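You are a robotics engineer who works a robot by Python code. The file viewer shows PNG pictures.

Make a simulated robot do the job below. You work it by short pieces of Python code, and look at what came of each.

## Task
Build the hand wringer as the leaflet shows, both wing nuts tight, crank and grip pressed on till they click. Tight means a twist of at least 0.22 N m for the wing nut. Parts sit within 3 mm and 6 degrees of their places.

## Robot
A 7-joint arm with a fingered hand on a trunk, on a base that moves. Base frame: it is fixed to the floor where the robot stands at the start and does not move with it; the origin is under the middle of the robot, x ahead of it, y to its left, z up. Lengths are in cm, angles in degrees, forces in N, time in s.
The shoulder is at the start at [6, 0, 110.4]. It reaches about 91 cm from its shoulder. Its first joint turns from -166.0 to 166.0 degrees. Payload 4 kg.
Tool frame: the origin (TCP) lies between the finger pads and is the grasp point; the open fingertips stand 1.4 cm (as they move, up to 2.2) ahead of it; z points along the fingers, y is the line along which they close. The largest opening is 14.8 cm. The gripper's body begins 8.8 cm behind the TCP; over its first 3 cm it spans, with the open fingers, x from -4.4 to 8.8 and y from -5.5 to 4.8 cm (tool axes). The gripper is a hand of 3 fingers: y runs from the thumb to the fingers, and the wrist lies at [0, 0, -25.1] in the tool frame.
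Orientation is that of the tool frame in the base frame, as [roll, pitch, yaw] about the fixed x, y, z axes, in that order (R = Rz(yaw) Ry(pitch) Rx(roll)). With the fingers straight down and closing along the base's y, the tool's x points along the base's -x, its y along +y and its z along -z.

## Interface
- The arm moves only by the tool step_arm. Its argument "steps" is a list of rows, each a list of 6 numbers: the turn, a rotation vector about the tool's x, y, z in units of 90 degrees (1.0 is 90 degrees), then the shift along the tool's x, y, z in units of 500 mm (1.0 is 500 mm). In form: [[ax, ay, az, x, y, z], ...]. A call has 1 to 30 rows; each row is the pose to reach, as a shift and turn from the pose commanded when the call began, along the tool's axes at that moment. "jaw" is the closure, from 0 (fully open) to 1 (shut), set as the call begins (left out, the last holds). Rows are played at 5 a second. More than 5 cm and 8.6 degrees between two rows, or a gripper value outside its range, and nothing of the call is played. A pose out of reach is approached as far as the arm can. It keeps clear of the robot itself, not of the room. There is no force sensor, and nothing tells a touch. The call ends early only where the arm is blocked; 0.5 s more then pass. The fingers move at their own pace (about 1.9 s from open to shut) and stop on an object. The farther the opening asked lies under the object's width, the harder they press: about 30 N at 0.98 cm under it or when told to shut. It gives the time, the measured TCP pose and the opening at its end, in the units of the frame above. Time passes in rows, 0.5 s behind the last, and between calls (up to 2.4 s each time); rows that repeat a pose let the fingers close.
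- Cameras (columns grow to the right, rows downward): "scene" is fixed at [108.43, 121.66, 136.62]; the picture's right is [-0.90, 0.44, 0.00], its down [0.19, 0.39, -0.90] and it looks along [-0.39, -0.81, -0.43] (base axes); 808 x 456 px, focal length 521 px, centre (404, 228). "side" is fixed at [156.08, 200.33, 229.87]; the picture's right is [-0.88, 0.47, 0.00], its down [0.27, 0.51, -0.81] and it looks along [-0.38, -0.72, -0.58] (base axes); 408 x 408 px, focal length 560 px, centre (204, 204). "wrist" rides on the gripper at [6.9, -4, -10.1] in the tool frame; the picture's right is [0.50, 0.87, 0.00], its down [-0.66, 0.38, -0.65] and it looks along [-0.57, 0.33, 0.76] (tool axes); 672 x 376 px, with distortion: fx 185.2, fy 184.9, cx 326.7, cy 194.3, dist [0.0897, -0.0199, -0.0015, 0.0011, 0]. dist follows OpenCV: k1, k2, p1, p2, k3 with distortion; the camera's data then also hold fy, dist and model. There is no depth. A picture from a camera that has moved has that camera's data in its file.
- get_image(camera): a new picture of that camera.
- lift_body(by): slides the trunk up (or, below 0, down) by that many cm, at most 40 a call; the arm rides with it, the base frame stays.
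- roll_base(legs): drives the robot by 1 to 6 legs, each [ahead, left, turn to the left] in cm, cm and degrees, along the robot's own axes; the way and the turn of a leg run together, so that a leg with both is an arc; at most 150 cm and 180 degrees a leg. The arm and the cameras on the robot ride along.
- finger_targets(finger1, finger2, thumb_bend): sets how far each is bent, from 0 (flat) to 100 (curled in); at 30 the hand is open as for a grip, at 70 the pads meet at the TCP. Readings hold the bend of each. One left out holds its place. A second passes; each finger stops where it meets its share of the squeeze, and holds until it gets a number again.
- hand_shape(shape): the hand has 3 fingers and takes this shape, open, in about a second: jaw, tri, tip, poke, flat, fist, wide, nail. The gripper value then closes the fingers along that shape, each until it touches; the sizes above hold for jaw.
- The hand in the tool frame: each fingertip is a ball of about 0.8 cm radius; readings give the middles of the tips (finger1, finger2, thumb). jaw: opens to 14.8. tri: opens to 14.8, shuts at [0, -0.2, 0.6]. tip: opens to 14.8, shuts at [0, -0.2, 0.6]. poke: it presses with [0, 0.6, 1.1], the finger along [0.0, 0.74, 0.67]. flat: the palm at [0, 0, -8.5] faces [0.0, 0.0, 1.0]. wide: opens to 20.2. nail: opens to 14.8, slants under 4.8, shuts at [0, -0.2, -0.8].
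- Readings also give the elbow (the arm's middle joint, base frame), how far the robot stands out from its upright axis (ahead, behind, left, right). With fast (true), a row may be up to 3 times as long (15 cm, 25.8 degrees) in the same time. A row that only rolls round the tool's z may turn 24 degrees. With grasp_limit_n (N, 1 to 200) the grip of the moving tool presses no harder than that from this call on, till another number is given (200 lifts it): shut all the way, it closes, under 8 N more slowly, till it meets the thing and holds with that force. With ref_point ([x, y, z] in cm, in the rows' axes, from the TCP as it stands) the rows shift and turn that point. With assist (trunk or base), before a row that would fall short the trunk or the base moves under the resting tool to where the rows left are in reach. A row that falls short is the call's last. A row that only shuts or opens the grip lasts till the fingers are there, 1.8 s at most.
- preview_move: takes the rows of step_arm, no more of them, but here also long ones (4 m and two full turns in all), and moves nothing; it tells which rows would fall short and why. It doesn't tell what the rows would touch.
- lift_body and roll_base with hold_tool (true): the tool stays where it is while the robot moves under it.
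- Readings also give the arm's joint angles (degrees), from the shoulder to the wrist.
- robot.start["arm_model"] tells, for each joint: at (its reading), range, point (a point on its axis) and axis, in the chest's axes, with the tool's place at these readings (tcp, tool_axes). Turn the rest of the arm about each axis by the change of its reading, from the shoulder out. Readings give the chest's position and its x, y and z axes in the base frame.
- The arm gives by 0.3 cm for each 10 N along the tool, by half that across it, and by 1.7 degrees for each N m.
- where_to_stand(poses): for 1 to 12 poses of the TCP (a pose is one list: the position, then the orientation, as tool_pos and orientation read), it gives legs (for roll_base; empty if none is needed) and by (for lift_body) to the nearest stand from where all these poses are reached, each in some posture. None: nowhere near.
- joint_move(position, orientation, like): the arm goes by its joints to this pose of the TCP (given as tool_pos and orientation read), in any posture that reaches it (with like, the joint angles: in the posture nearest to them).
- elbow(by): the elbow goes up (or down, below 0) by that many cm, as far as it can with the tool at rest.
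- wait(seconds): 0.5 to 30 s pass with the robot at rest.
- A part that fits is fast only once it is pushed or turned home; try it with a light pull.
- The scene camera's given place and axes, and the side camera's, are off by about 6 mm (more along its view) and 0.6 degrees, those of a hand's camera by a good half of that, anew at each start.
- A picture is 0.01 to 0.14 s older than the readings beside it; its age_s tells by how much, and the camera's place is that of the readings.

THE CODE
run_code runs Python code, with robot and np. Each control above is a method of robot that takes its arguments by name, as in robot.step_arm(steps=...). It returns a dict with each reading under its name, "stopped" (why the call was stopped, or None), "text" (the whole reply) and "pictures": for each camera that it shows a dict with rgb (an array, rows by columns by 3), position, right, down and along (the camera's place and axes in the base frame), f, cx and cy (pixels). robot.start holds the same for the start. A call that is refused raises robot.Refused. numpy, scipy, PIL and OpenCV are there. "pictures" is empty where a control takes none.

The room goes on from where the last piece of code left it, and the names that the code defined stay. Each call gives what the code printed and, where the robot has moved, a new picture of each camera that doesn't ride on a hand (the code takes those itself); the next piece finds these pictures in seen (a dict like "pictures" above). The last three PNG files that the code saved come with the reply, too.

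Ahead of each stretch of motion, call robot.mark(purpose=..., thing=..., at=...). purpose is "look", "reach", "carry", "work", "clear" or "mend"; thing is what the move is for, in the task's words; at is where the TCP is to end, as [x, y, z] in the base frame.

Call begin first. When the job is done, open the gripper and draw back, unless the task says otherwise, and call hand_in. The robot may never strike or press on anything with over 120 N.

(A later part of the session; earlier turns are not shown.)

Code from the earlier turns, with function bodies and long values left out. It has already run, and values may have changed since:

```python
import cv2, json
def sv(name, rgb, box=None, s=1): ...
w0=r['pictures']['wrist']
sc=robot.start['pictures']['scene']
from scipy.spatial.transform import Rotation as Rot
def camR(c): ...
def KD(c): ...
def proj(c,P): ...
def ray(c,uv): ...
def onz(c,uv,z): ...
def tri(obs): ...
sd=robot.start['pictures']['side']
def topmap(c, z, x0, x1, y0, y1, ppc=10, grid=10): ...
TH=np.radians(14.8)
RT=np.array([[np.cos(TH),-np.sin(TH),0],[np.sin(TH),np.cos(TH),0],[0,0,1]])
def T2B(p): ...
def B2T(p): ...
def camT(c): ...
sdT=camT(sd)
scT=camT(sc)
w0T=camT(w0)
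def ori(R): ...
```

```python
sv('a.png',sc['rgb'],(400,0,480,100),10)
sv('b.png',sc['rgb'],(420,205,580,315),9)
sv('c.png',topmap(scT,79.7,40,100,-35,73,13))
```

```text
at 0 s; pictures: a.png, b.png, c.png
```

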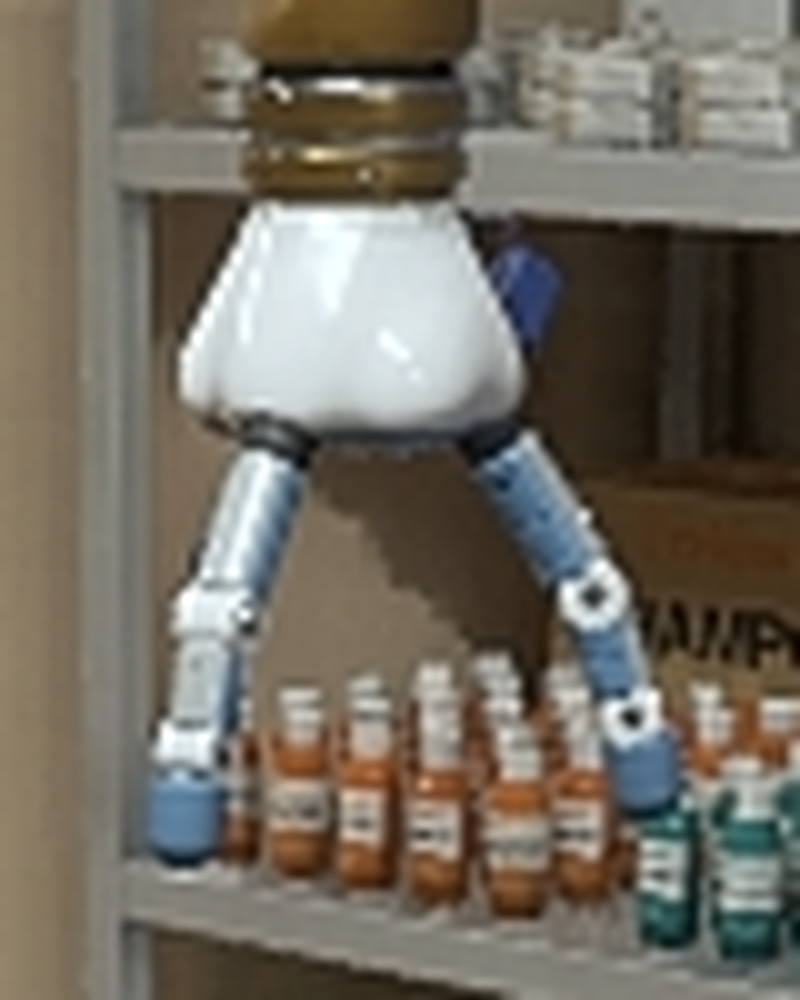

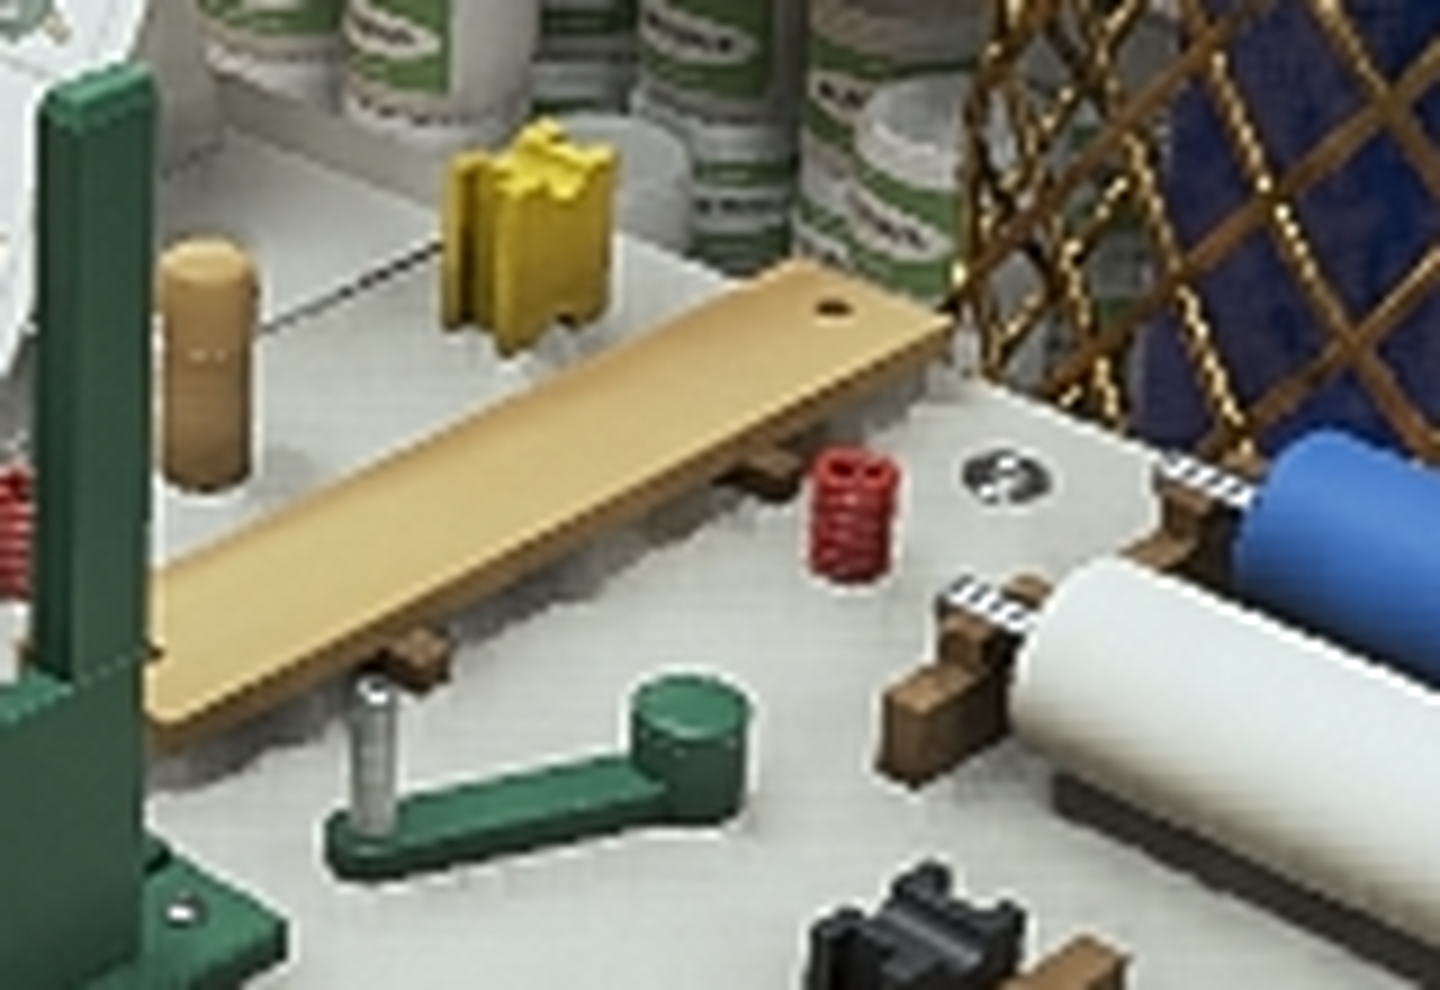

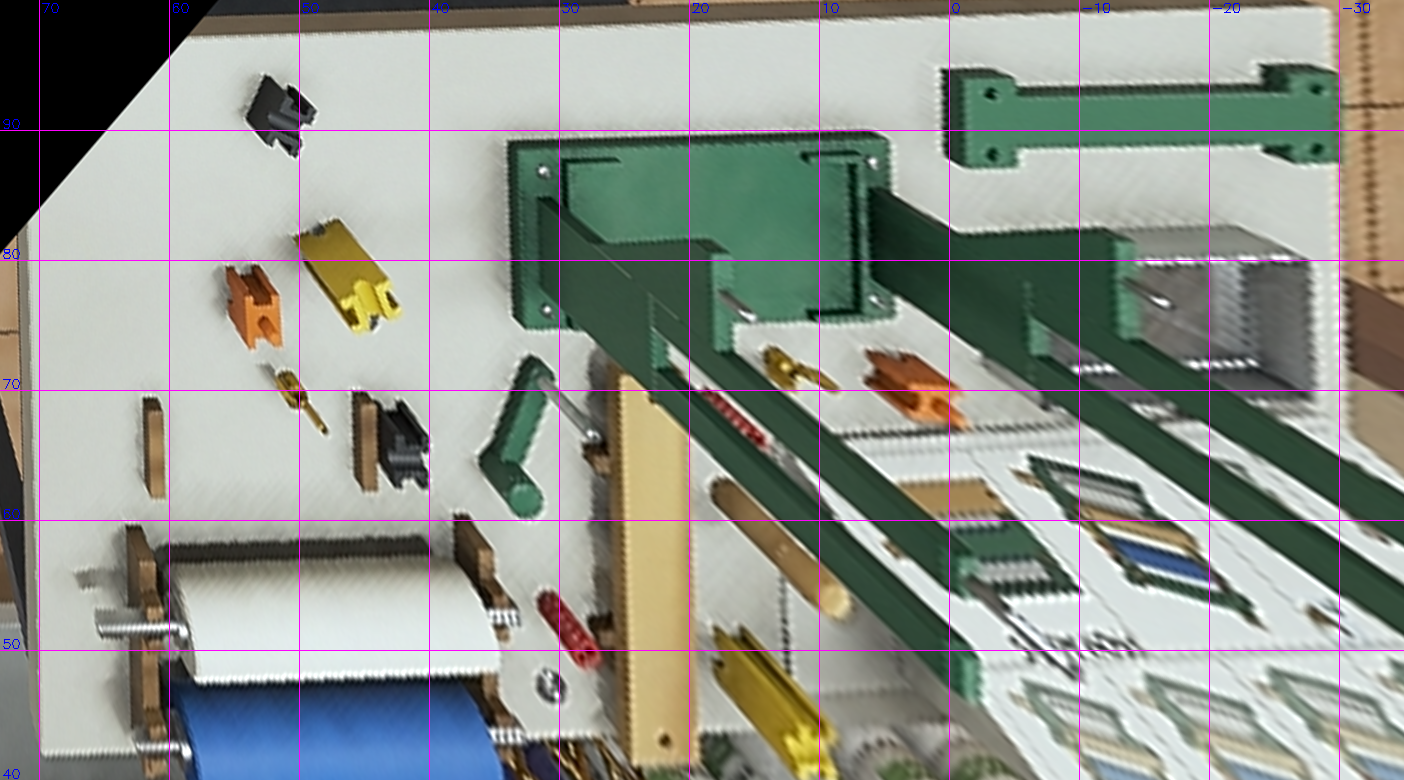

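```python
from scipy.spatial.transform import Slerp
import pickle
def Rz(a): return Rot.from_euler('z',a,degrees=True).as_matrix()
def Rax(ax,a):
    ax=np.array(ax,float); return Rot.from_rotvec(ax/np.linalg.norm(ax)*np.radians(a)).as_matrix()
def Rdown(psi,tilt=0,taz=0):
    # tilt: fingers lean to point toward azimuth taz (table frame)
    R=Rz(psi)@np.diag([-1.,1,-1])
    if tilt:
        d=np.array([np.cos(np.radians(taz)),np.sin(np.radians(taz)),0])
        R=Rax(np.cross([0,0,-1],d),tilt)@R
    return R
class S: pass
st=S(); st.last=robot.start
def meas(r=None):
    r=r or st.last
    return B2T(r['tool_pos']), RT.T@Rot.from_euler('xyz',r['orientation'],degrees=True).as_matrix()
def sync():
    st.p,st.R=meas()
st.p=B2T([34.61,-7.99,111.79]); st.R=Rdown(-14.8)
def show(r=None):
    r=r or st.last
    p,R=meas(r)
    dr=np.degrees(Rot.from_matrix(R@st.R.T).as_rotvec())
    print('t=%.1f T-pos'%r['clock'],p.round(2),'err',(p-st.p).round(2),'rot err',dr.round(1),'open',r['opening'],'bend',r['bend'],'J',r['joint angles'],'stopped:',r['stopped'])
def rows_for(poses):
    rows=[]
    for p,R in poses:
        rv=np.degrees(Rot.from_matrix(st.R.T@R).as_rotvec())/90
        sh=st.R.T@(np.array(p)-st.p)/50
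        rows.append([float(v) for v in np.r_[rv,sh]])
    return rows
def plan(wps,v=3.5,w=7.5,blend=4.0,ease=True,p0=None,R0=None):
    # wps: list of (p,R or None); corners are rounded
    P=[np.array(st.p if p0 is None else p0,float)]; Rs=[st.R if R0 is None else R0]
    for p,R in wps:
        P.append(np.array(p,float)); Rs.append(Rs[-1] if R is None else R)
    cost=[0]
    for i in range(1,len(P)):
        a=np.degrees(Rot.from_matrix(Rs[i-1].T@Rs[i]).magnitude())
        cost.append(cost[-1]+max(np.linalg.norm(P[i]-P[i-1])/v,a/w,1e-6))
    cost=np.array(cost); sl=Slerp(cost,Rot.from_matrix(np.array(Rs))); P=np.array(P)
    def pos(s):
        q=np.array([np.interp(s,cost,P[:,k]) for k in range(3)])
        for i in range(1,len(P)-1):
            c0=cost[i]-cost[i-1]; c1=cost[i+1]-cost[i]
            b=min(blend/v,c0/2,c1/2)
            if b>1e-6 and abs(s-cost[i])<b:
                A=P[i]+(P[i-1]-P[i])*b/c0; B=P[i]+(P[i+1]-P[i])*b/c1; t=(s-cost[i]+b)/(2*b)
                q=(1-t)**2*A+2*t*(1-t)*P[i]+t*t*B
        return q
    tot=cost[-1]
    if ease and tot>2:
        n=int(np.ceil(tot+1.2)); wt=np.ones(n); wt[0]=.5; wt[-1]=.35
        if n>4: wt[-2]=.75
        while tot/wt.sum()>1.03: wt=np.insert(wt,1,1.)
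    else:
        wt=np.ones(max(1,int(np.ceil(tot-1e-6))))
    ss=np.minimum(np.cumsum(wt)/wt.sum()*tot,tot)
    return [(pos(s),sl(s).as_matrix()) for s in ss]
def play(poses,quiet=False,**kw):
    for i in range(0,len(poses),30):
        ch=poses[i:i+30]
        r=robot.step_arm(steps=rows_for(ch),**kw); st.last=r
        st.p,st.R=np.array(ch[-1][0],float),ch[-1][1]
        if r['stopped']:
            show(); print(r['text']); sync(); return r
    if not quiet: show()
    return r
def go(wps,v=3.5,w=7.5,blend=4.0,ease=True,hold=0,quiet=False,**kw):
    ps=plan(wps,v,w,blend,ease); ps+= [ps[-1]]*hold
    return play(ps,quiet,**kw)
def prev(wps,**k):
    ps=plan(wps,**k)
    if len(ps)>30: ps=[ps[int(i)] for i in np.linspace(0,len(ps)-1,30)]
    print(robot.preview_move(steps=rows_for(ps))['text'])
def grip(jaw,**kw): return play([(st.p,st.R)],jaw=jaw,**kw)
def mark(purpose,thing,at): robot.mark(purpose=purpose,thing=thing,at=[round(float(v),1) for v in T2B(at)])
PICS={}
def snap(name,cam='wrist'):
    c=camT(robot.get_image(camera=cam)['pictures'][cam])
    c['cmd']=(st.p.copy(),st.R.copy()); c['meas']=meas(); c['tips']=np.array(st.last['fingertips']); c['name']=name
    PICS[name]=c
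    return c
w0T['cmd']=(st.p.copy(),st.R.copy()); w0T['meas']=meas(); w0T['tips']=np.array(st.last['fingertips']); PICS['w0']=w0T
def view(c,P,half=6,size=900,up=(0,0,1),H=None):
    # virtual pinhole view of camera c aimed at point P, covering +-half cm there
    pos=np.array(c['position'],float); a=np.array(P,float)-pos; d=np.linalg.norm(a); a/=d
    r=np.cross(a,np.array(up,float)); r/=np.linalg.norm(r); dn=np.cross(a,r)
    H=H or size
    f=size/2*d/half
    v=dict(position=pos,right=r,down=dn,along=a,f=f,cx=size/2-.5,cy=H/2-.5)
    U,V=np.meshgrid(np.arange(size),np.arange(H))
    D=(U.ravel()[:,None]-v['cx'])/f*r+(V.ravel()[:,None]-v['cy'])/f*dn+a
    uv=proj(c,pos+D).astype(np.float32)
    Q=D@camR(c).T; bad=(Q[:,2]<0.05)|(np.hypot(Q[:,0],Q[:,1])/np.maximum(Q[:,2],1e-6)>2.15); uv[bad]=-100
    v['rgb']=cv2.remap(np.asarray(c['rgb']).astype(np.uint8),uv[:,0].reshape(H,size),uv[:,1].reshape(H,size),cv2.INTER_LANCZOS4)
    v['src']=c
    return v
print('leaflet top L',tri([(scT,(348,101)),(sdT,(85+357/4,115+46/4)),(w0T,(208,259))]))
print('leaflet top R',tri([(scT,(465,128)),(sdT,(85+622/4,115+180/4))]))
print('stud A top',tri([(scT,(343,161)),(w0T,(364,319.5))]))
print('washer',onz(scT,(420+1005/9,205+478/9),79.8),onz(sdT,(85+753/4,115+438/4),79.8))
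sv('a.png',view(w0T,[80,19,100],35,1200,H=700)['rgb'])
```

```text
leaflet top L (array([ 53.206, -28.747, 106.318]), [array([ 2.6, -1.3]), array([-1.9,  0.2]), array([ 2.2, -1.7])])
leaflet top R (array([ 52.639,  14.334, 106.989]), [array([2.8, 0.2]), array([-1.4, -0.1])])
stud A top (array([ 81.043,   7.72 , 103.968]), [array([0.2, 0.2]), array([-0.1,  0.2])])
washer [47.436 30.909 79.8  ] [47.736 31.822 79.8  ]
at 0 s; pictures: a.png
```

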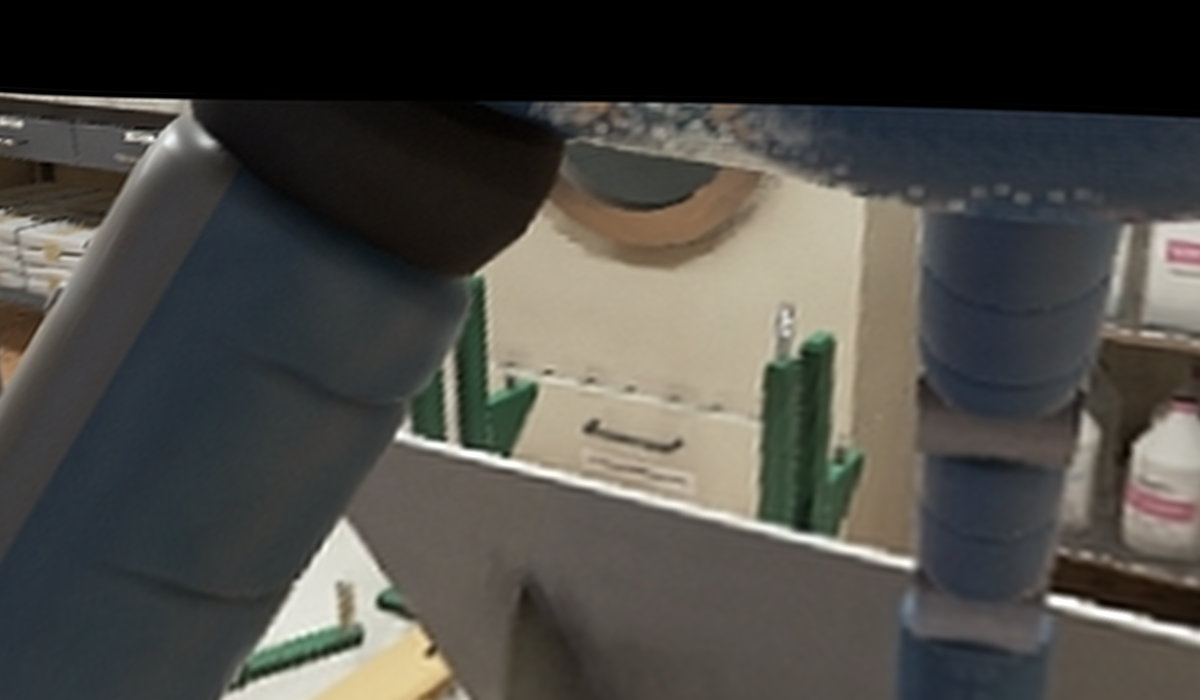

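```python
W2=np.array([47.4,31.0,79.8])
mark('reach','washer',W2+[0,0,0.8])
st.last=robot.hand_shape(shape='nail'); print(st.last['fingertips'])
go([([37,14,107],Rdown(-22)),([44,30,98],Rdown(-30))],blend=10)
c=snap('b1')
sv('a.png',c['rgb'][::-1,::-1],s=2)
print(st.last['text'])
```

```text
[[7.14, 4.1, 0.65], [-7.07, 4.02, 0.65], [0.03, -8.23, 0.54]]
t=5.3 T-pos [44.1  30.08 98.14] err [0.1  0.08 0.14] rot err [ 0.2 -0.1  0.2] open 14.77 bend [30.0, 30.0, 30.0] J [-32.7, 33.9, 30.3, 91.6, -19.0, 59.6, -6.5] stopped: None
clock: 5.3
tool_pos: [34.95, 40.35, 98.14]
orientation: [179.8, 0.0, 165.0]
opening: 14.77
shape: nail
bend: [30.0, 30.0, 30.0]
fingertips: [[7.14, 4.1, 0.65], [-7.07, 4.02, 0.65], [0.03, -8.23, 0.54]]
joint angles: [-32.7, 33.9, 30.3, 91.6, -19.0, 59.6, -6.5]
elbow: [23.29, 13.08, 136.65]
joints allow a turn about the tool's z of: [230.0, -190.0]
trunk travel left (down, up): [-53.9, 5.1]
robot x, y, heading: [-0.27, 0.1, -0.2]
stands out: [44.0, 28.5, 47.3, 26.1]
chest position: [-0.0, 0.0, 110.39]
chest axes: [[1.0, 0.0, 0.0], [0.0, 1.0, -0.0002], [0.0, 0.0002, 1.0]]
at 5 s; pictures: scene, side, a.png
```

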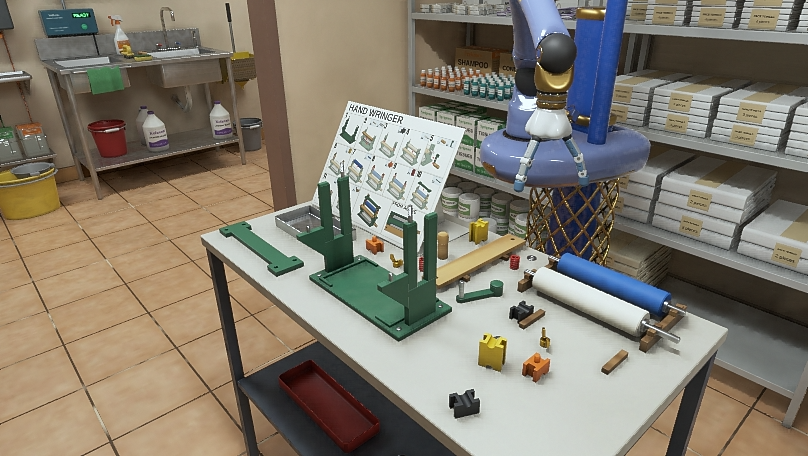

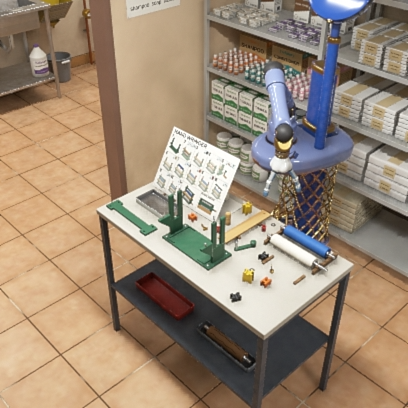

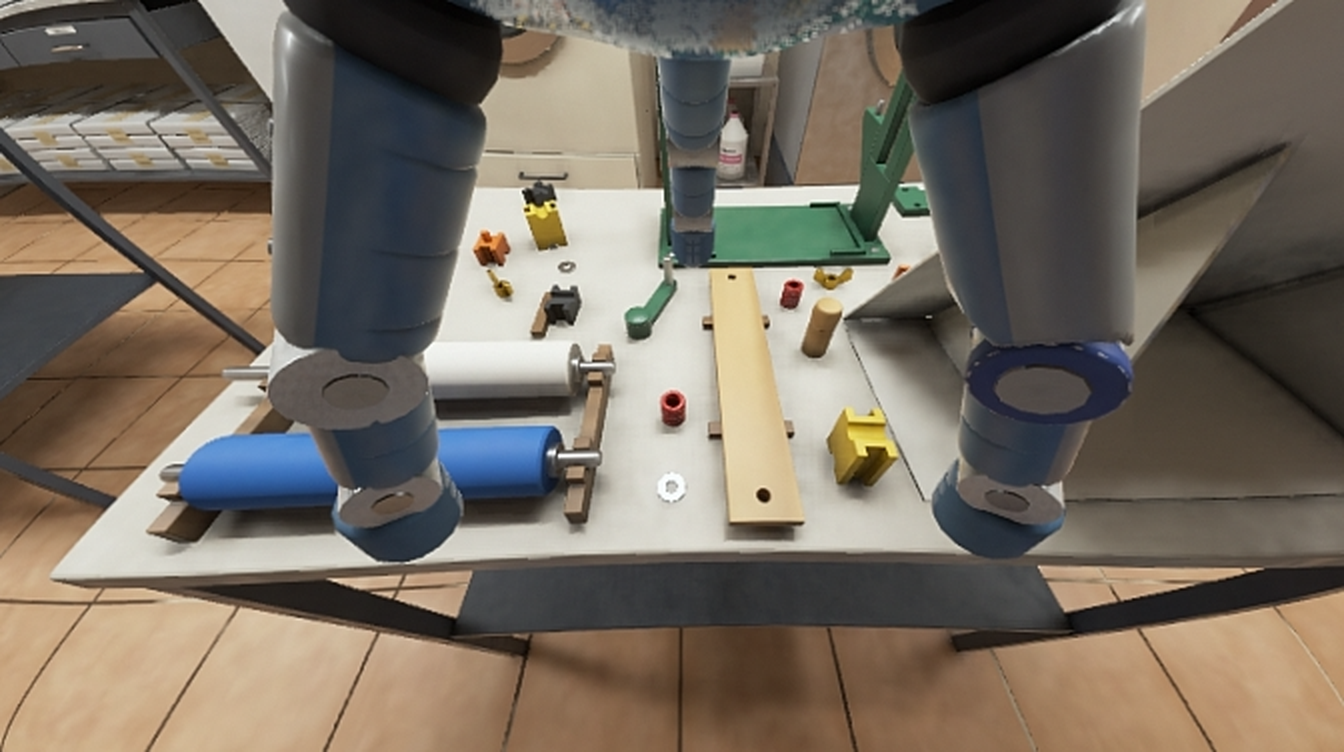

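```python
def unflip(u,v,s=2): return (671-((u+.5)/s-.5), 375-((v+.5)/s-.5))
b1=PICS['b1']
print(onz(b1,unflip(671.5,487),79.9))
sv('b.png',topmap(b1,79.7,40,100,0,73,16))
go([([47.3,30.9,88],Rdown(-30))],jaw=0.76)
c=snap('b2')
sv('a.png',c['rgb'][::-1,::-1],s=2)
print(st.last['fingertips'])
```

```text
[47.895 31.387 79.9  ]
t=6.7 T-pos [47.29 30.81 88.03] err [-0.01 -0.09  0.03] rot err [0.1 0.  0.2] open 7.84 bend [52.0, 52.0, 46.0] J [-35.6, 47.1, 25.6, 87.6, -24.0, 50.9, -5.6] stopped: None
[[3.69, 2.04, 0.35], [-3.6, 2.09, 0.46], [0.01, -5.1, 0.7]]
at 7 s; pictures: scene, side, b.png, a.png
```

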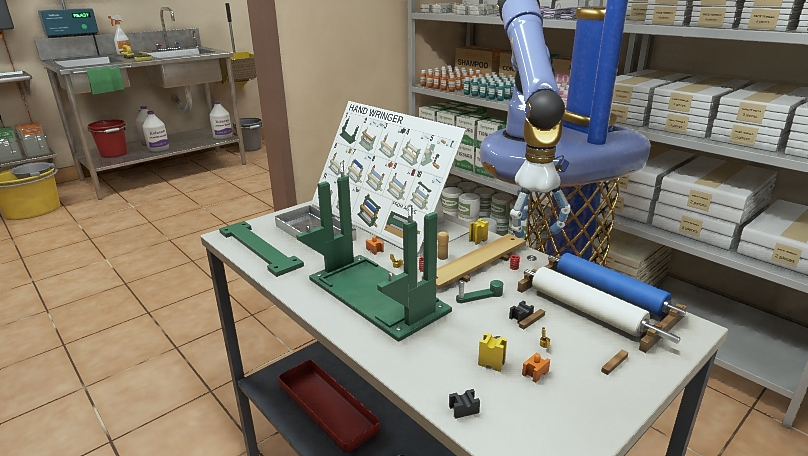

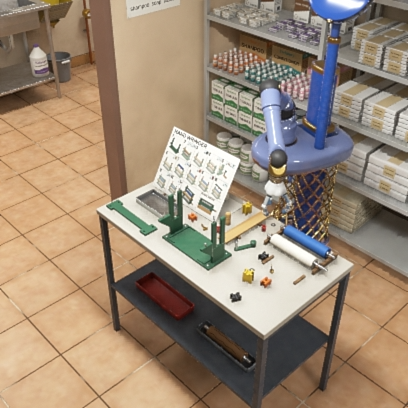

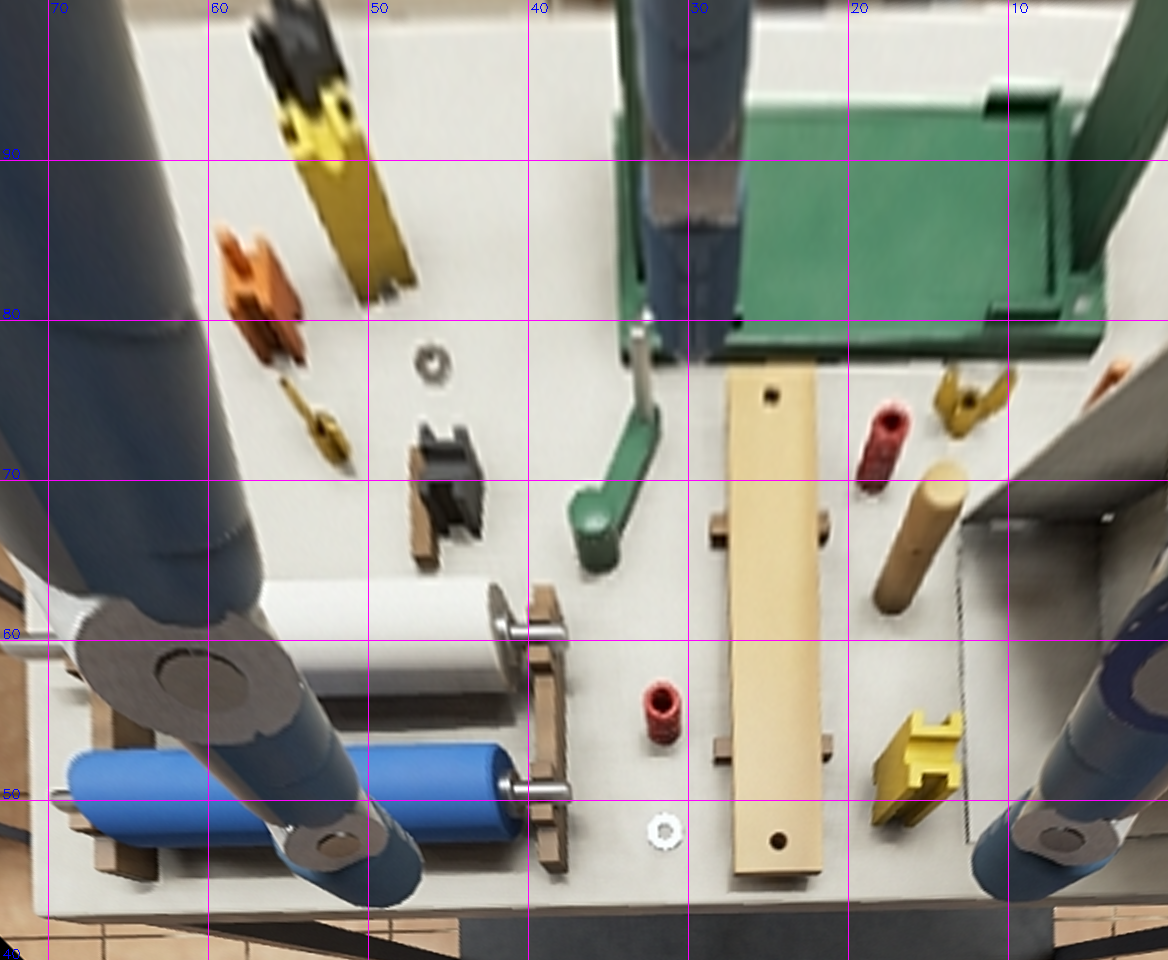

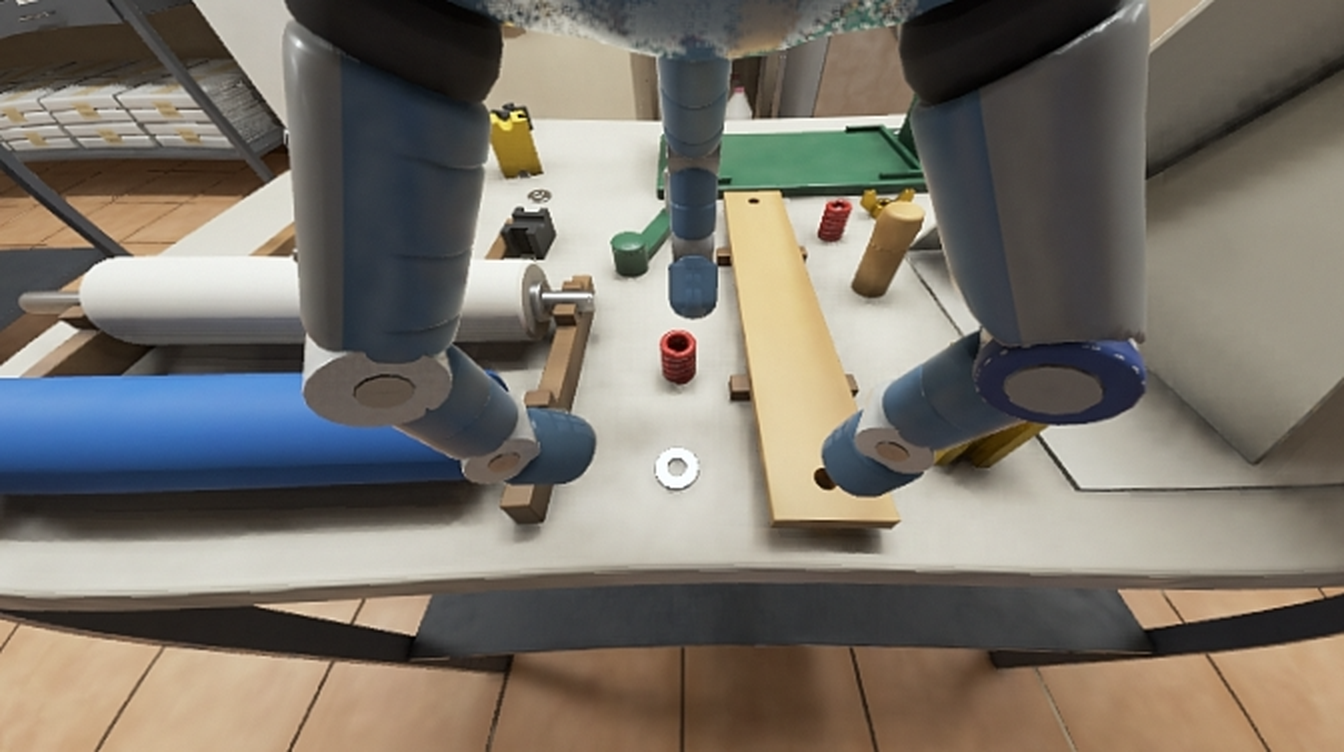

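```python
r=robot.get_image(camera='wrist'); print(r['text'], r['taken'])
c=snap('b2r'); b2=PICS['b2']
def mount(c,which='meas'):
    p,R=c[which]
    return R.T@(c['position']-p), camR(c)@R
for n in ['w0','b1','b2','b2r']:
    for wch in ('meas','cmd'):
        m=mount(PICS[n],wch); print(n,wch,m[0],m[1].ravel())
sv('a.png',c['rgb'][::-1,::-1],s=2)
pts=dict(washer=((671.5,487),(677,468.5)),hole1=((763.5,495),(824.5,478)),hole2=((732,277),(753.5,201)),spr=((673,398.5),(678.5,342)),foot=((924,499),(1077,489)),w1=((567,267),(539.5,195.5)),bc=((729.5,522),(772,520)))
for k,(a,b) in pts.items(): print(k,tri([(b1,unflip(*a)),(b2,unflip(*b))]))
```

```text
taken 
w0 meas [  6.895  -4.025 -10.049] [ 0.502  0.865  0.002 -0.655  0.382 -0.652 -0.564  0.326  0.758]
w0 cmd [  6.91  -4.08 -10.  ] [ 0.501  0.866  0.001 -0.655  0.379 -0.653 -0.566  0.327  0.757]
b1 meas [  6.763  -4.013 -10.074] [ 0.5    0.866  0.001 -0.655  0.379 -0.654 -0.566  0.326  0.757]
b1 cmd [  6.706  -3.951 -10.2  ] [ 0.503  0.864 -0.002 -0.654  0.379 -0.655 -0.565  0.331  0.756]
b2 meas [ 6.82  -3.959 -9.955] [ 0.498  0.867 -0.    -0.656  0.377 -0.653 -0.567  0.326  0.757]
b2 cmd [ 6.754 -4.081 -9.99 ] [ 0.501  0.865 -0.003 -0.656  0.378 -0.653 -0.564  0.329  0.757]
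b2r meas [ 6.83  -3.961 -9.975] [ 0.498  0.867 -0.001 -0.656  0.376 -0.654 -0.567  0.327  0.756]
b2r cmd [  6.763  -4.084 -10.01 ] [ 0.501  0.865 -0.004 -0.656  0.377 -0.654 -0.565  0.33   0.756]
washer (array([48.868, 31.509, 77.543]), [array([ 0., -0.]), array([ 0., -0.])])
hole1 (array([46.6  , 24.693, 81.667]), [array([-0.1, -0.3]), array([0.1, 0.4])])
hole2 (array([71.831, 25.15 , 82.136]), [array([-0., -0.]), array([ 0., -0.])])
spr (array([54.687, 31.432, 82.088]), [array([ 0., -0.]), array([-0., -0.])])
foot (array([47.137, 12.7  , 80.099]), [array([-0.3, -0.7]), array([0.5, 1.1])])
w1 (array([75.774, 45.332, 80.622]), [array([ 0., -0.]), array([ 0., -0.])])
bc (array([44.935, 27.202, 81.124]), [array([-0. , -0.2]), array([0. , 0.4])])
at 8 s; pictures: a.png
```

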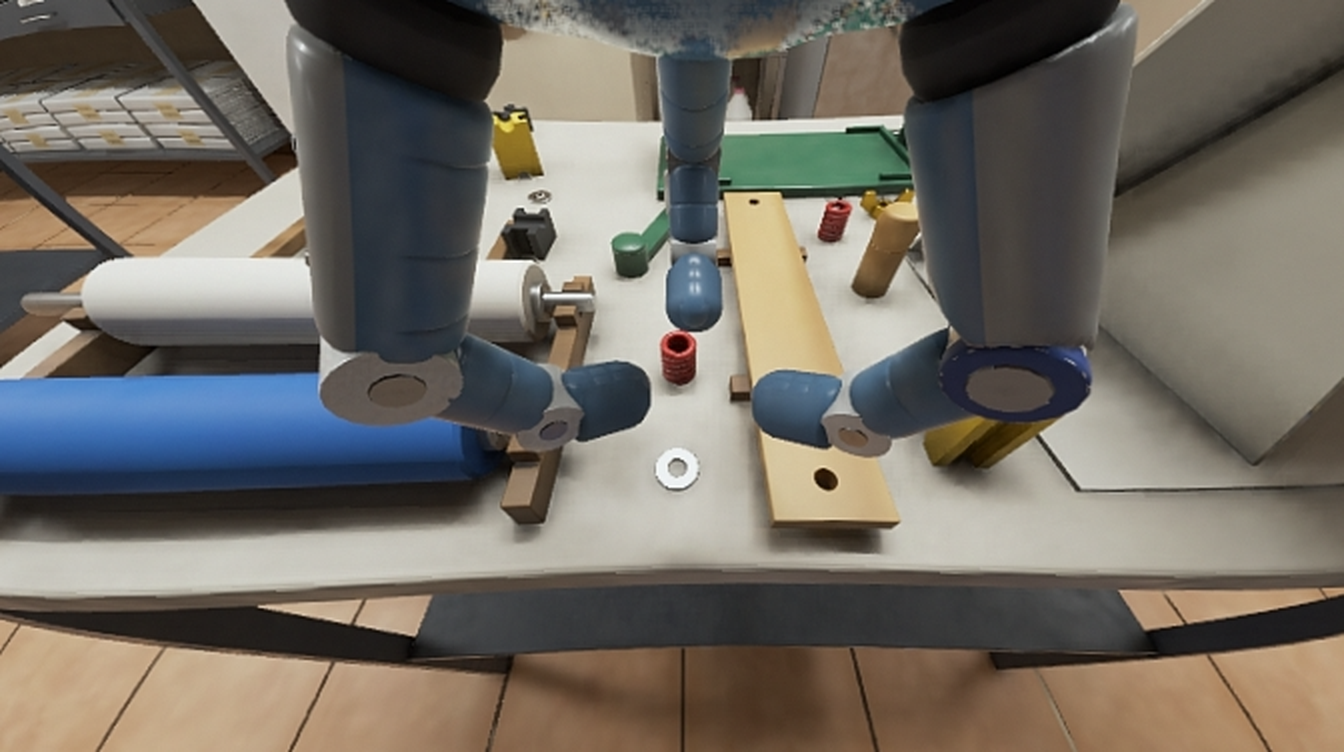

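```python
def camtool(c,which='cmd'):
    p,R=c[which]; d=dict(c)
    d['position']=R.T@(c['position']-p)
    for k in ('right','down','along'): d[k]=R.T@c[k]
    return d
def onplane(c,uv,n,d0):
    d=ray(c,uv); p=np.array(c['position'],float); n=np.array(n,float)
    return p+d*(d0-p@n)/(d@n)
b2r=PICS['b2r']; ct=camtool(b2r)
for nm,uv,off in [('thumb knuckle',(1010,388),1.0),('thumb distal',(853,436),0.8),('thumb tipball',(782,398),0)]:
    print(nm,onplane(ct,unflip(*uv),[1,0,0],off))
e1=np.array([.866,.5,0]); n1=np.array([.5,-.866,0])
for nm,uv,off in [('f1 knuckle',(397,391),1.0),('f1 distal',(556,430),0.8),('f1 tipball',(620,393),0)]:
    P=onplane(ct,unflip(*uv),n1,off); print(nm,P@e1,P[2])
print('washer',[onz(c,unflip(*uv),80.1) for c,uv in [(b1,(671.5,487)),(b2r,(677.5,468.5))]])
print('dia',onz(b2r,unflip(655,468.5),80.1)-onz(b2r,unflip(700,468.5),80.1),onz(b2r,unflip(668.5,468.5),80.1)-onz(b2r,unflip(686.5,468.5),80.1))
print('blue shaft end',tri([(b1,unflip(599,457)),(scT,(420+1160/9,205+462/9))]))
print('white shaft end',tri([(b1,unflip(614,367)),(b2r,unflip(594,301))]))
print('cradle corner',tri([(b1,unflip(586,516)),(b2r,unflip(541,505))]))
sv('a.png',view(b2r,[48,31.4,80],4,900,up=(1,0,0))['rgb'])
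sv('b.png',view(b1,[49,38,83],6,900)['rgb'])
```

```text
thumb knuckle [ 1.    -6.605 -5.061]
thumb distal [ 0.8   -5.177 -1.923]
thumb tipball [ 0.    -3.243 -1.143]
f1 knuckle 6.174640676050826 -4.703617059665212
f1 distal 4.319011718295098 -1.471961403451754
f1 tipball 2.31808764909832 -0.757685183105334
washer [array([47.812, 31.377, 80.1  ]), array([47.713, 31.409, 80.1  ])]
dia [0.006 2.287 0.   ] [0.002 0.915 0.   ]
blue shaft end (array([48.958, 36.389, 83.041]), [array([-1.5,  0.8]), array([1.1, 0.2])])
white shaft end (array([57.575, 36.766, 82.847]), [array([ 0.1, -0. ]), array([-0.1,  0. ])])
cradle corner (array([44.993, 36.82 , 82.57 ]), [array([-0.2,  0.7]), array([ 0.5, -1.2])])
at 8 s; pictures: a.png, b.png
```

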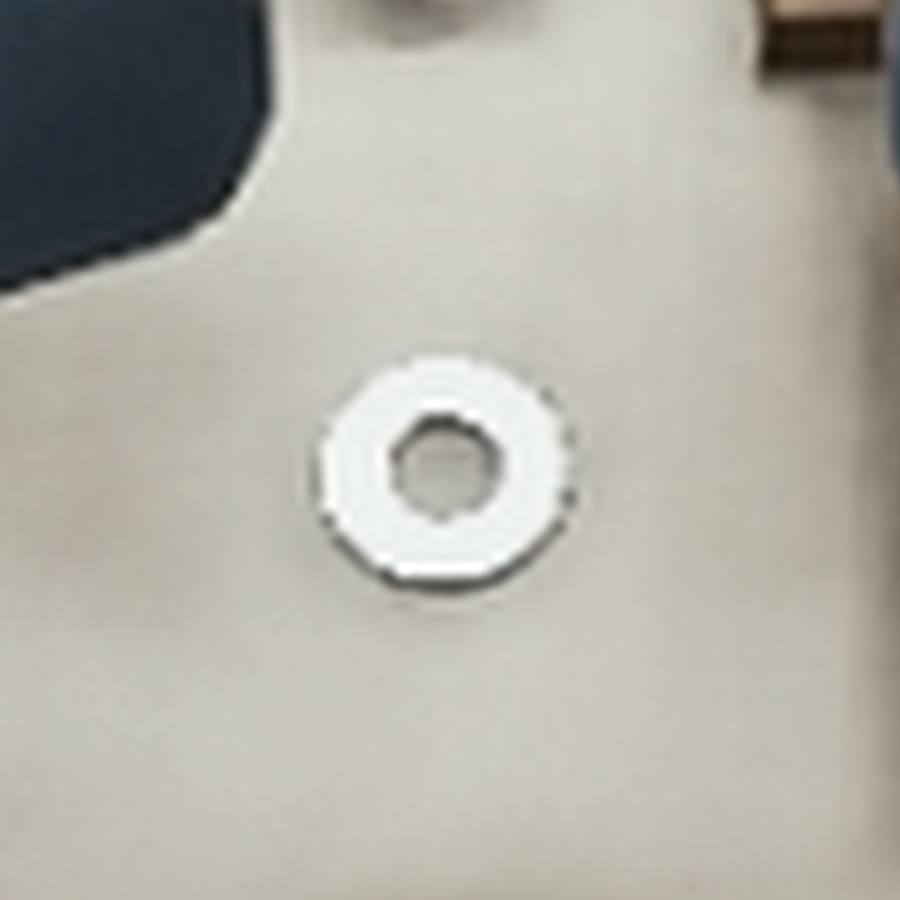

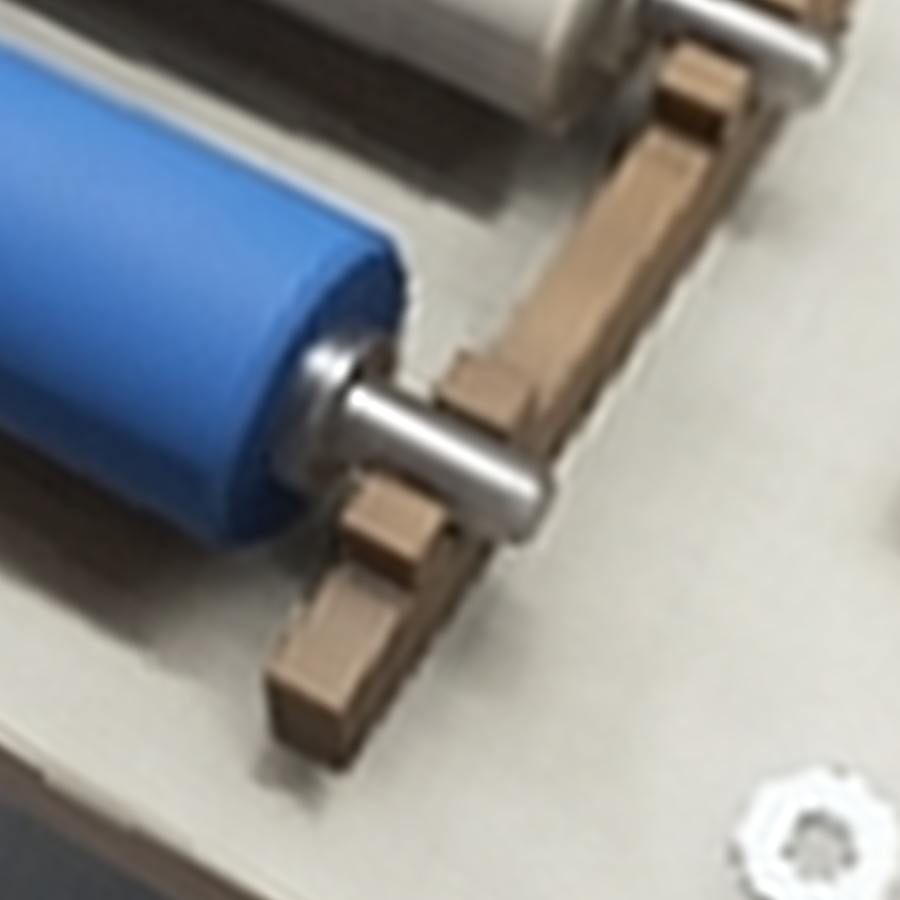

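```python
go([([47.75,31.4,82.6],Rdown(-47))],v=1.8,jaw=0.80)
print(st.last['fingertips'])
c=snap('b3')
sv('a.png',c['rgb'][::-1,::-1],s=2)
```

```text
t=8.9 T-pos [47.72 31.27 82.77] err [-0.03 -0.13  0.17] rot err [ 0.1  0.1 -0.1] open 2.96 bend [67.0, 67.0, 55.0] J [-39.0, 52.9, 20.8, 85.9, -23.2, 45.4, 10.9] stopped: None
[[1.93, 1.11, -0.75], [-2.04, 1.06, -0.8], [0.06, -2.24, -0.82]]
at 9 s; pictures: scene, side, a.png
```

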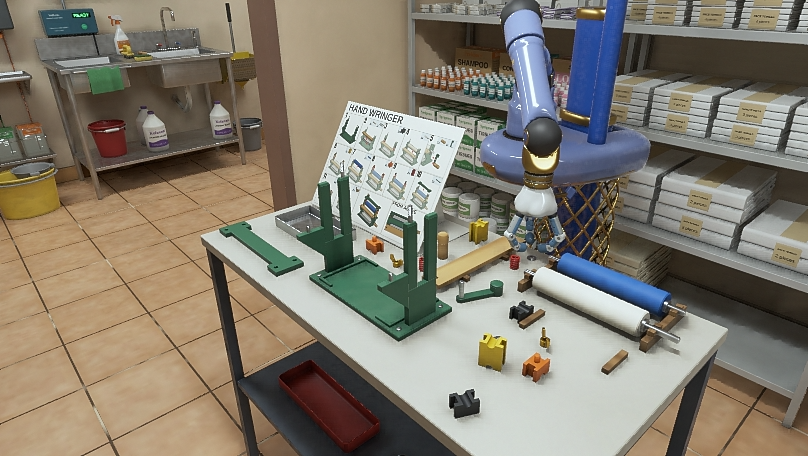

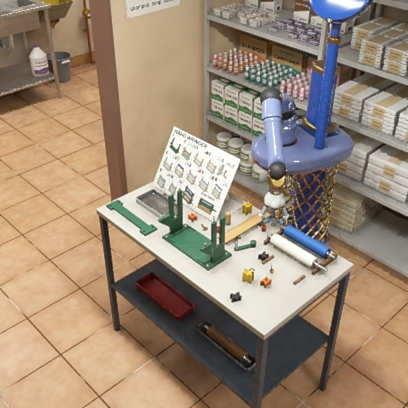

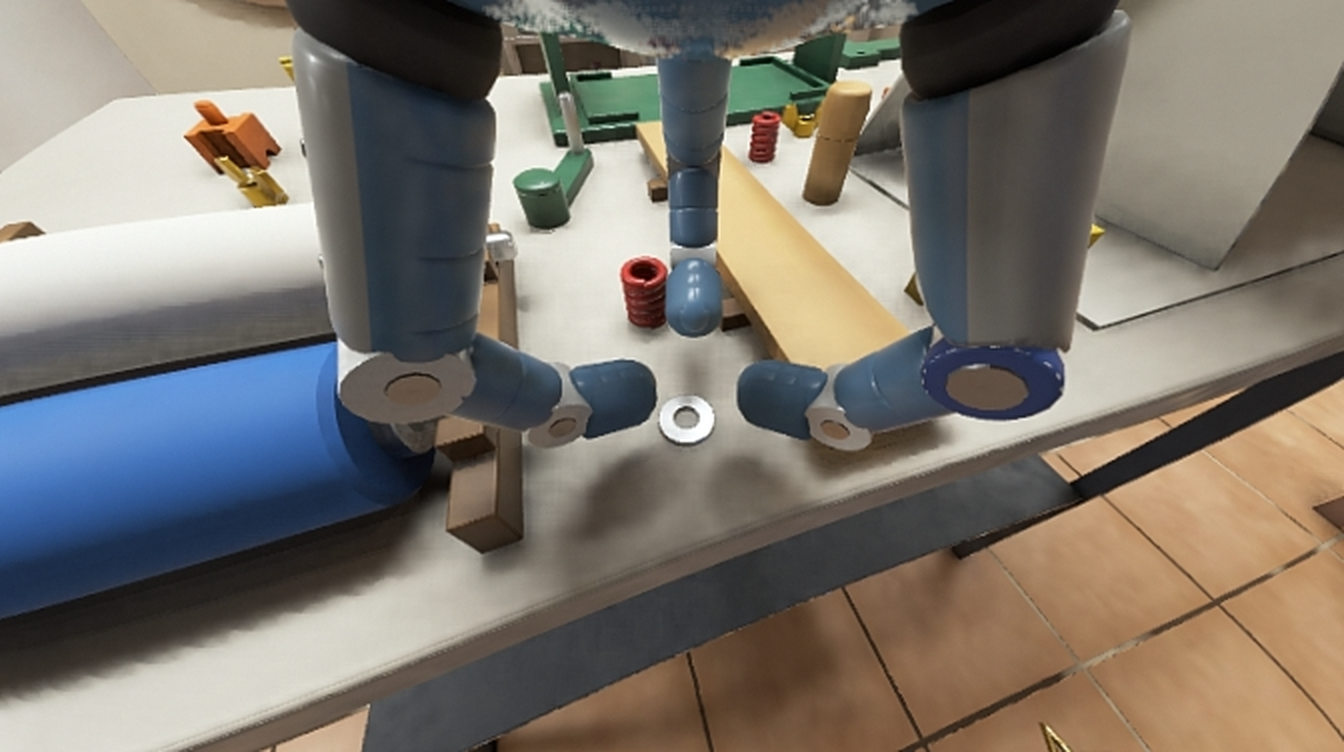

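```python
def draw(v,P,col=(0,255,0),closed=False,th=1):
    uv=np.atleast_2d(proj(v,P))
    cv2.polylines(v['rgb'],[np.round(uv*16).astype(np.int32)],closed,col,th,cv2.LINE_AA,4)
def dot(v,P,col=(255,0,255),r=3):
    for uv in np.atleast_2d(proj(v,P)): cv2.circle(v['rgb'],tuple(np.round(uv*16).astype(int)),r*16,col,1,cv2.LINE_AA,4)
def circ(C,r,n=(0,0,1),k=48):
    n=np.array(n,float); n/=np.linalg.norm(n); a=np.cross(n,[0.3,0.5,0.81]); a/=np.linalg.norm(a); b=np.cross(n,a)
    t=np.linspace(0,2*np.pi,k+1)
    return np.array(C,float)+r*(np.outer(np.cos(t),a)+np.outer(np.sin(t),b))
def sph(v,C,r,col=(0,255,0)):
    d=np.array(C)-v['position']; D=np.linalg.norm(d); d=d/D
    draw(v,circ(np.array(C)-d*r*r/D,r*np.sqrt(1-r*r/D/D),d),col)
def grid(v,step=100):
    im=v['rgb']; H,W=im.shape[:2]
    for x in range(step,W,step): cv2.line(im,(x,0),(x,8),(255,0,0),1); cv2.putText(im,str(x),(x-12,22),0,0.4,(255,0,0),1)
    for y in range(step,H,step): cv2.line(im,(0,y),(8,y),(255,0,0),1); cv2.putText(im,str(y),(10,y+4),0,0.4,(255,0,0),1)
b3=PICS['b3']
ms=[mount(PICS[n],'meas') for n in ['w0','b1','b2','b3']]
M0p=np.mean([m[0] for m in ms],0); M0R=Rot.from_matrix([m[1] for m in ms]).mean().as_matrix(); print(M0p,M0R)
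def incam(c,Mp=None,MR=None):
    d=dict(c); d['position']=M0p if Mp is None else Mp; d['right'],d['down'],d['along']=M0R if MR is None else MR
    return d
v=view(incam(b3),[0,0,-0.8],5,1200,up=(0,0,-1),H=800)
for t in [[1.975,1.14,-0.8],[-1.975,1.14,-0.8],[0,-2.28,-0.8]]: sph(v,t,0.8)
grid(v); sv('a.png',v['rgb']); vA=v
v=view(incam(PICS['b1']),[0,0,0.6],12,1400,up=(0,0,-1),H=900)
for t in [[7.1,4.1,0.6],[-7.1,4.1,0.6],[0,-8.2,0.6]]: sph(v,t,0.8)
grid(v); sv('b.png',v['rgb']); vB=v
print(tri([(b1,unflip(671.5,487)),(b2r,unflip(677.5,468.5)),(b3,unflip(686.5,418))]))
print(onz(b3,unflip(686.5,418),80.2))
```

```text
[  6.823  -4.    -10.006] [[ 0.5    0.866  0.   ]
 [-0.656  0.378 -0.653]
 [-0.566  0.326  0.757]]
(array([47.664, 31.373, 80.314]), [array([ 0.1, -0.4]), array([-0.3,  0.5]), array([0.3, 0.1])])
[47.72  31.334 80.2  ]
at 9 s; pictures: a.png, b.png
```

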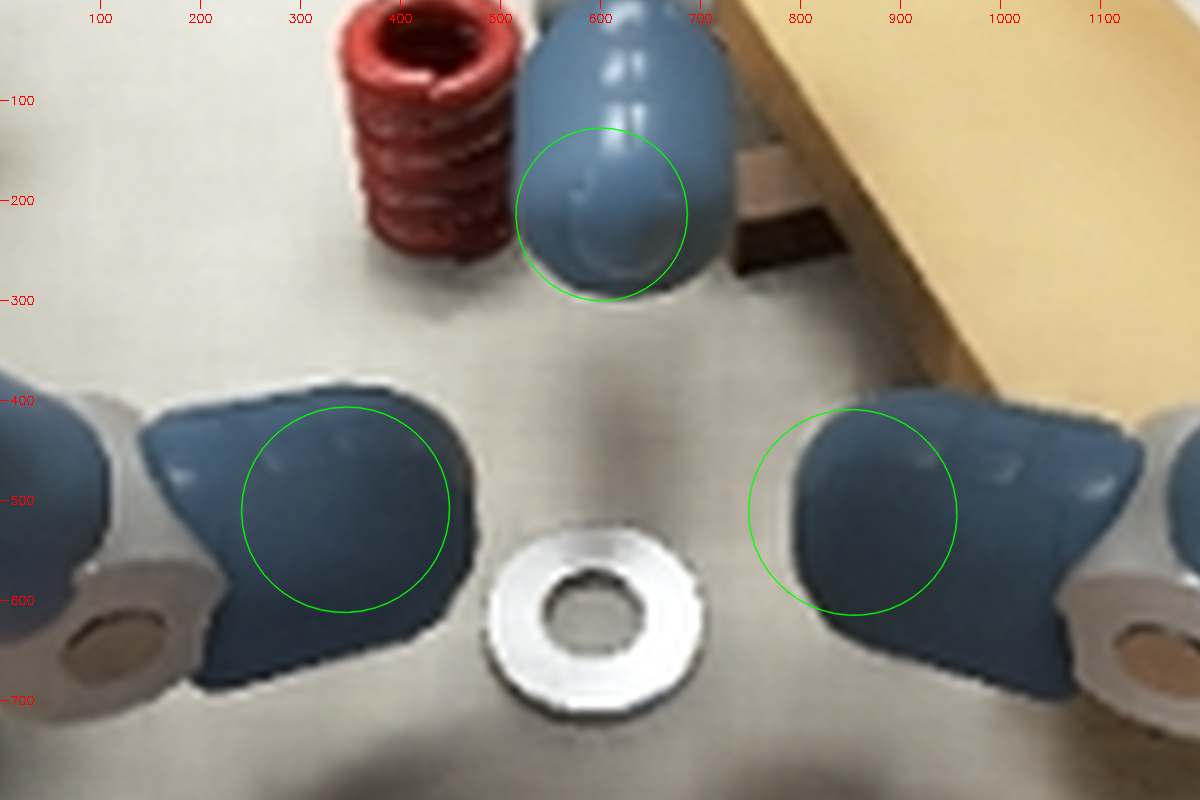

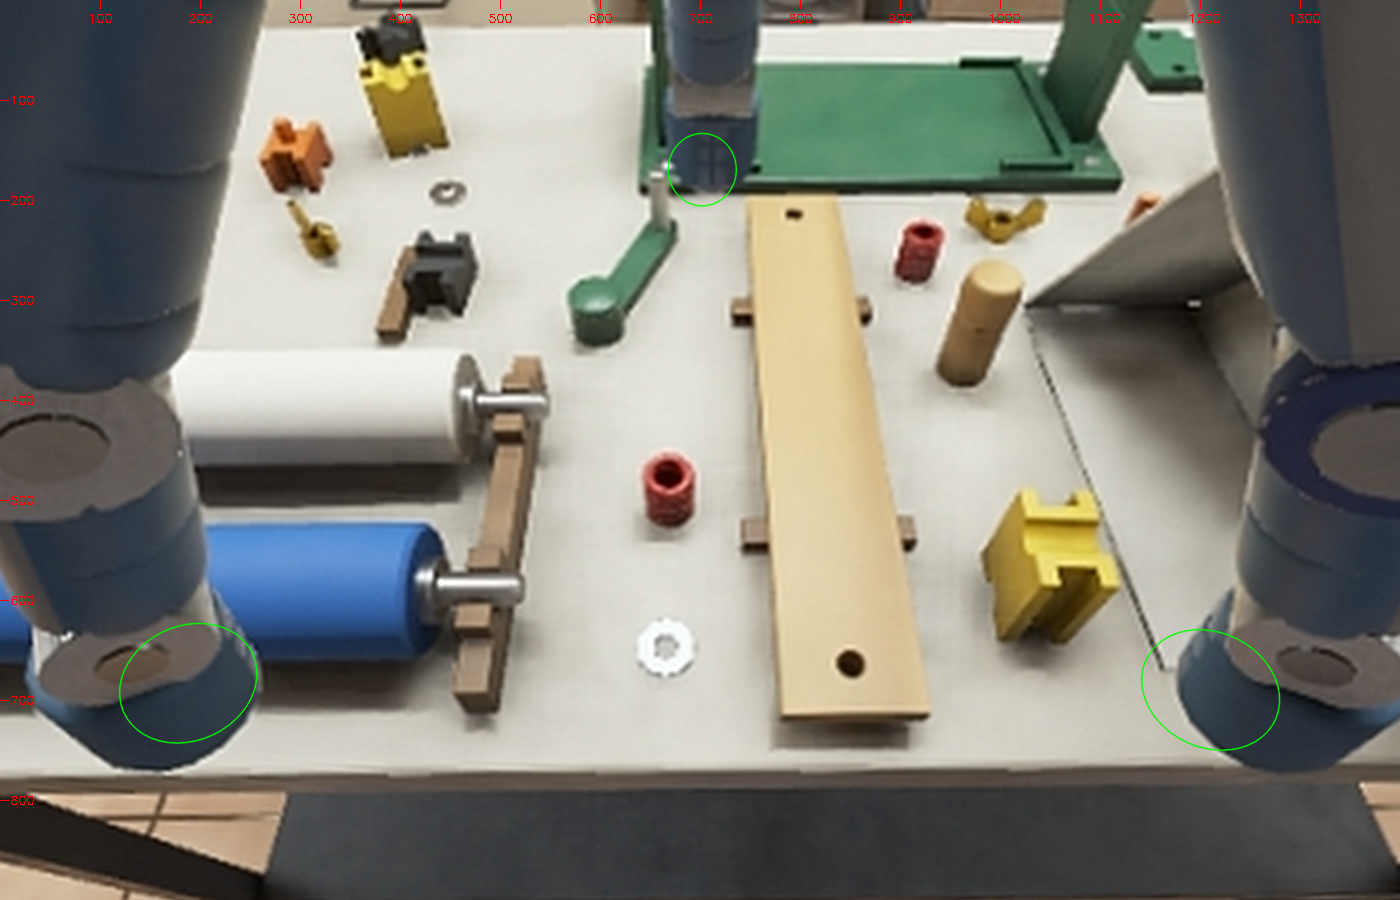

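```python
go([([47.77,31.62,80.6],None),([47.77,31.62,79.95],None)],v=0.7,blend=0,ease=False)
print(st.last['fingertips'])
c=snap('b4')
sv('a.png',c['rgb'][::-1,::-1],s=2)
```

```text
t=10.3 T-pos [47.77 31.6  79.94] err [-0.   -0.02 -0.01] rot err [ 0.2  0.1 -0. ] open 2.95 bend [67.0, 67.0, 55.0] J [-39.9, 56.1, 19.8, 84.8, -24.0, 43.1, 11.3] stopped: None
[[1.93, 1.11, -0.75], [-2.04, 1.06, -0.8], [0.06, -2.24, -0.82]]
at 10 s; pictures: scene, side, a.png
```

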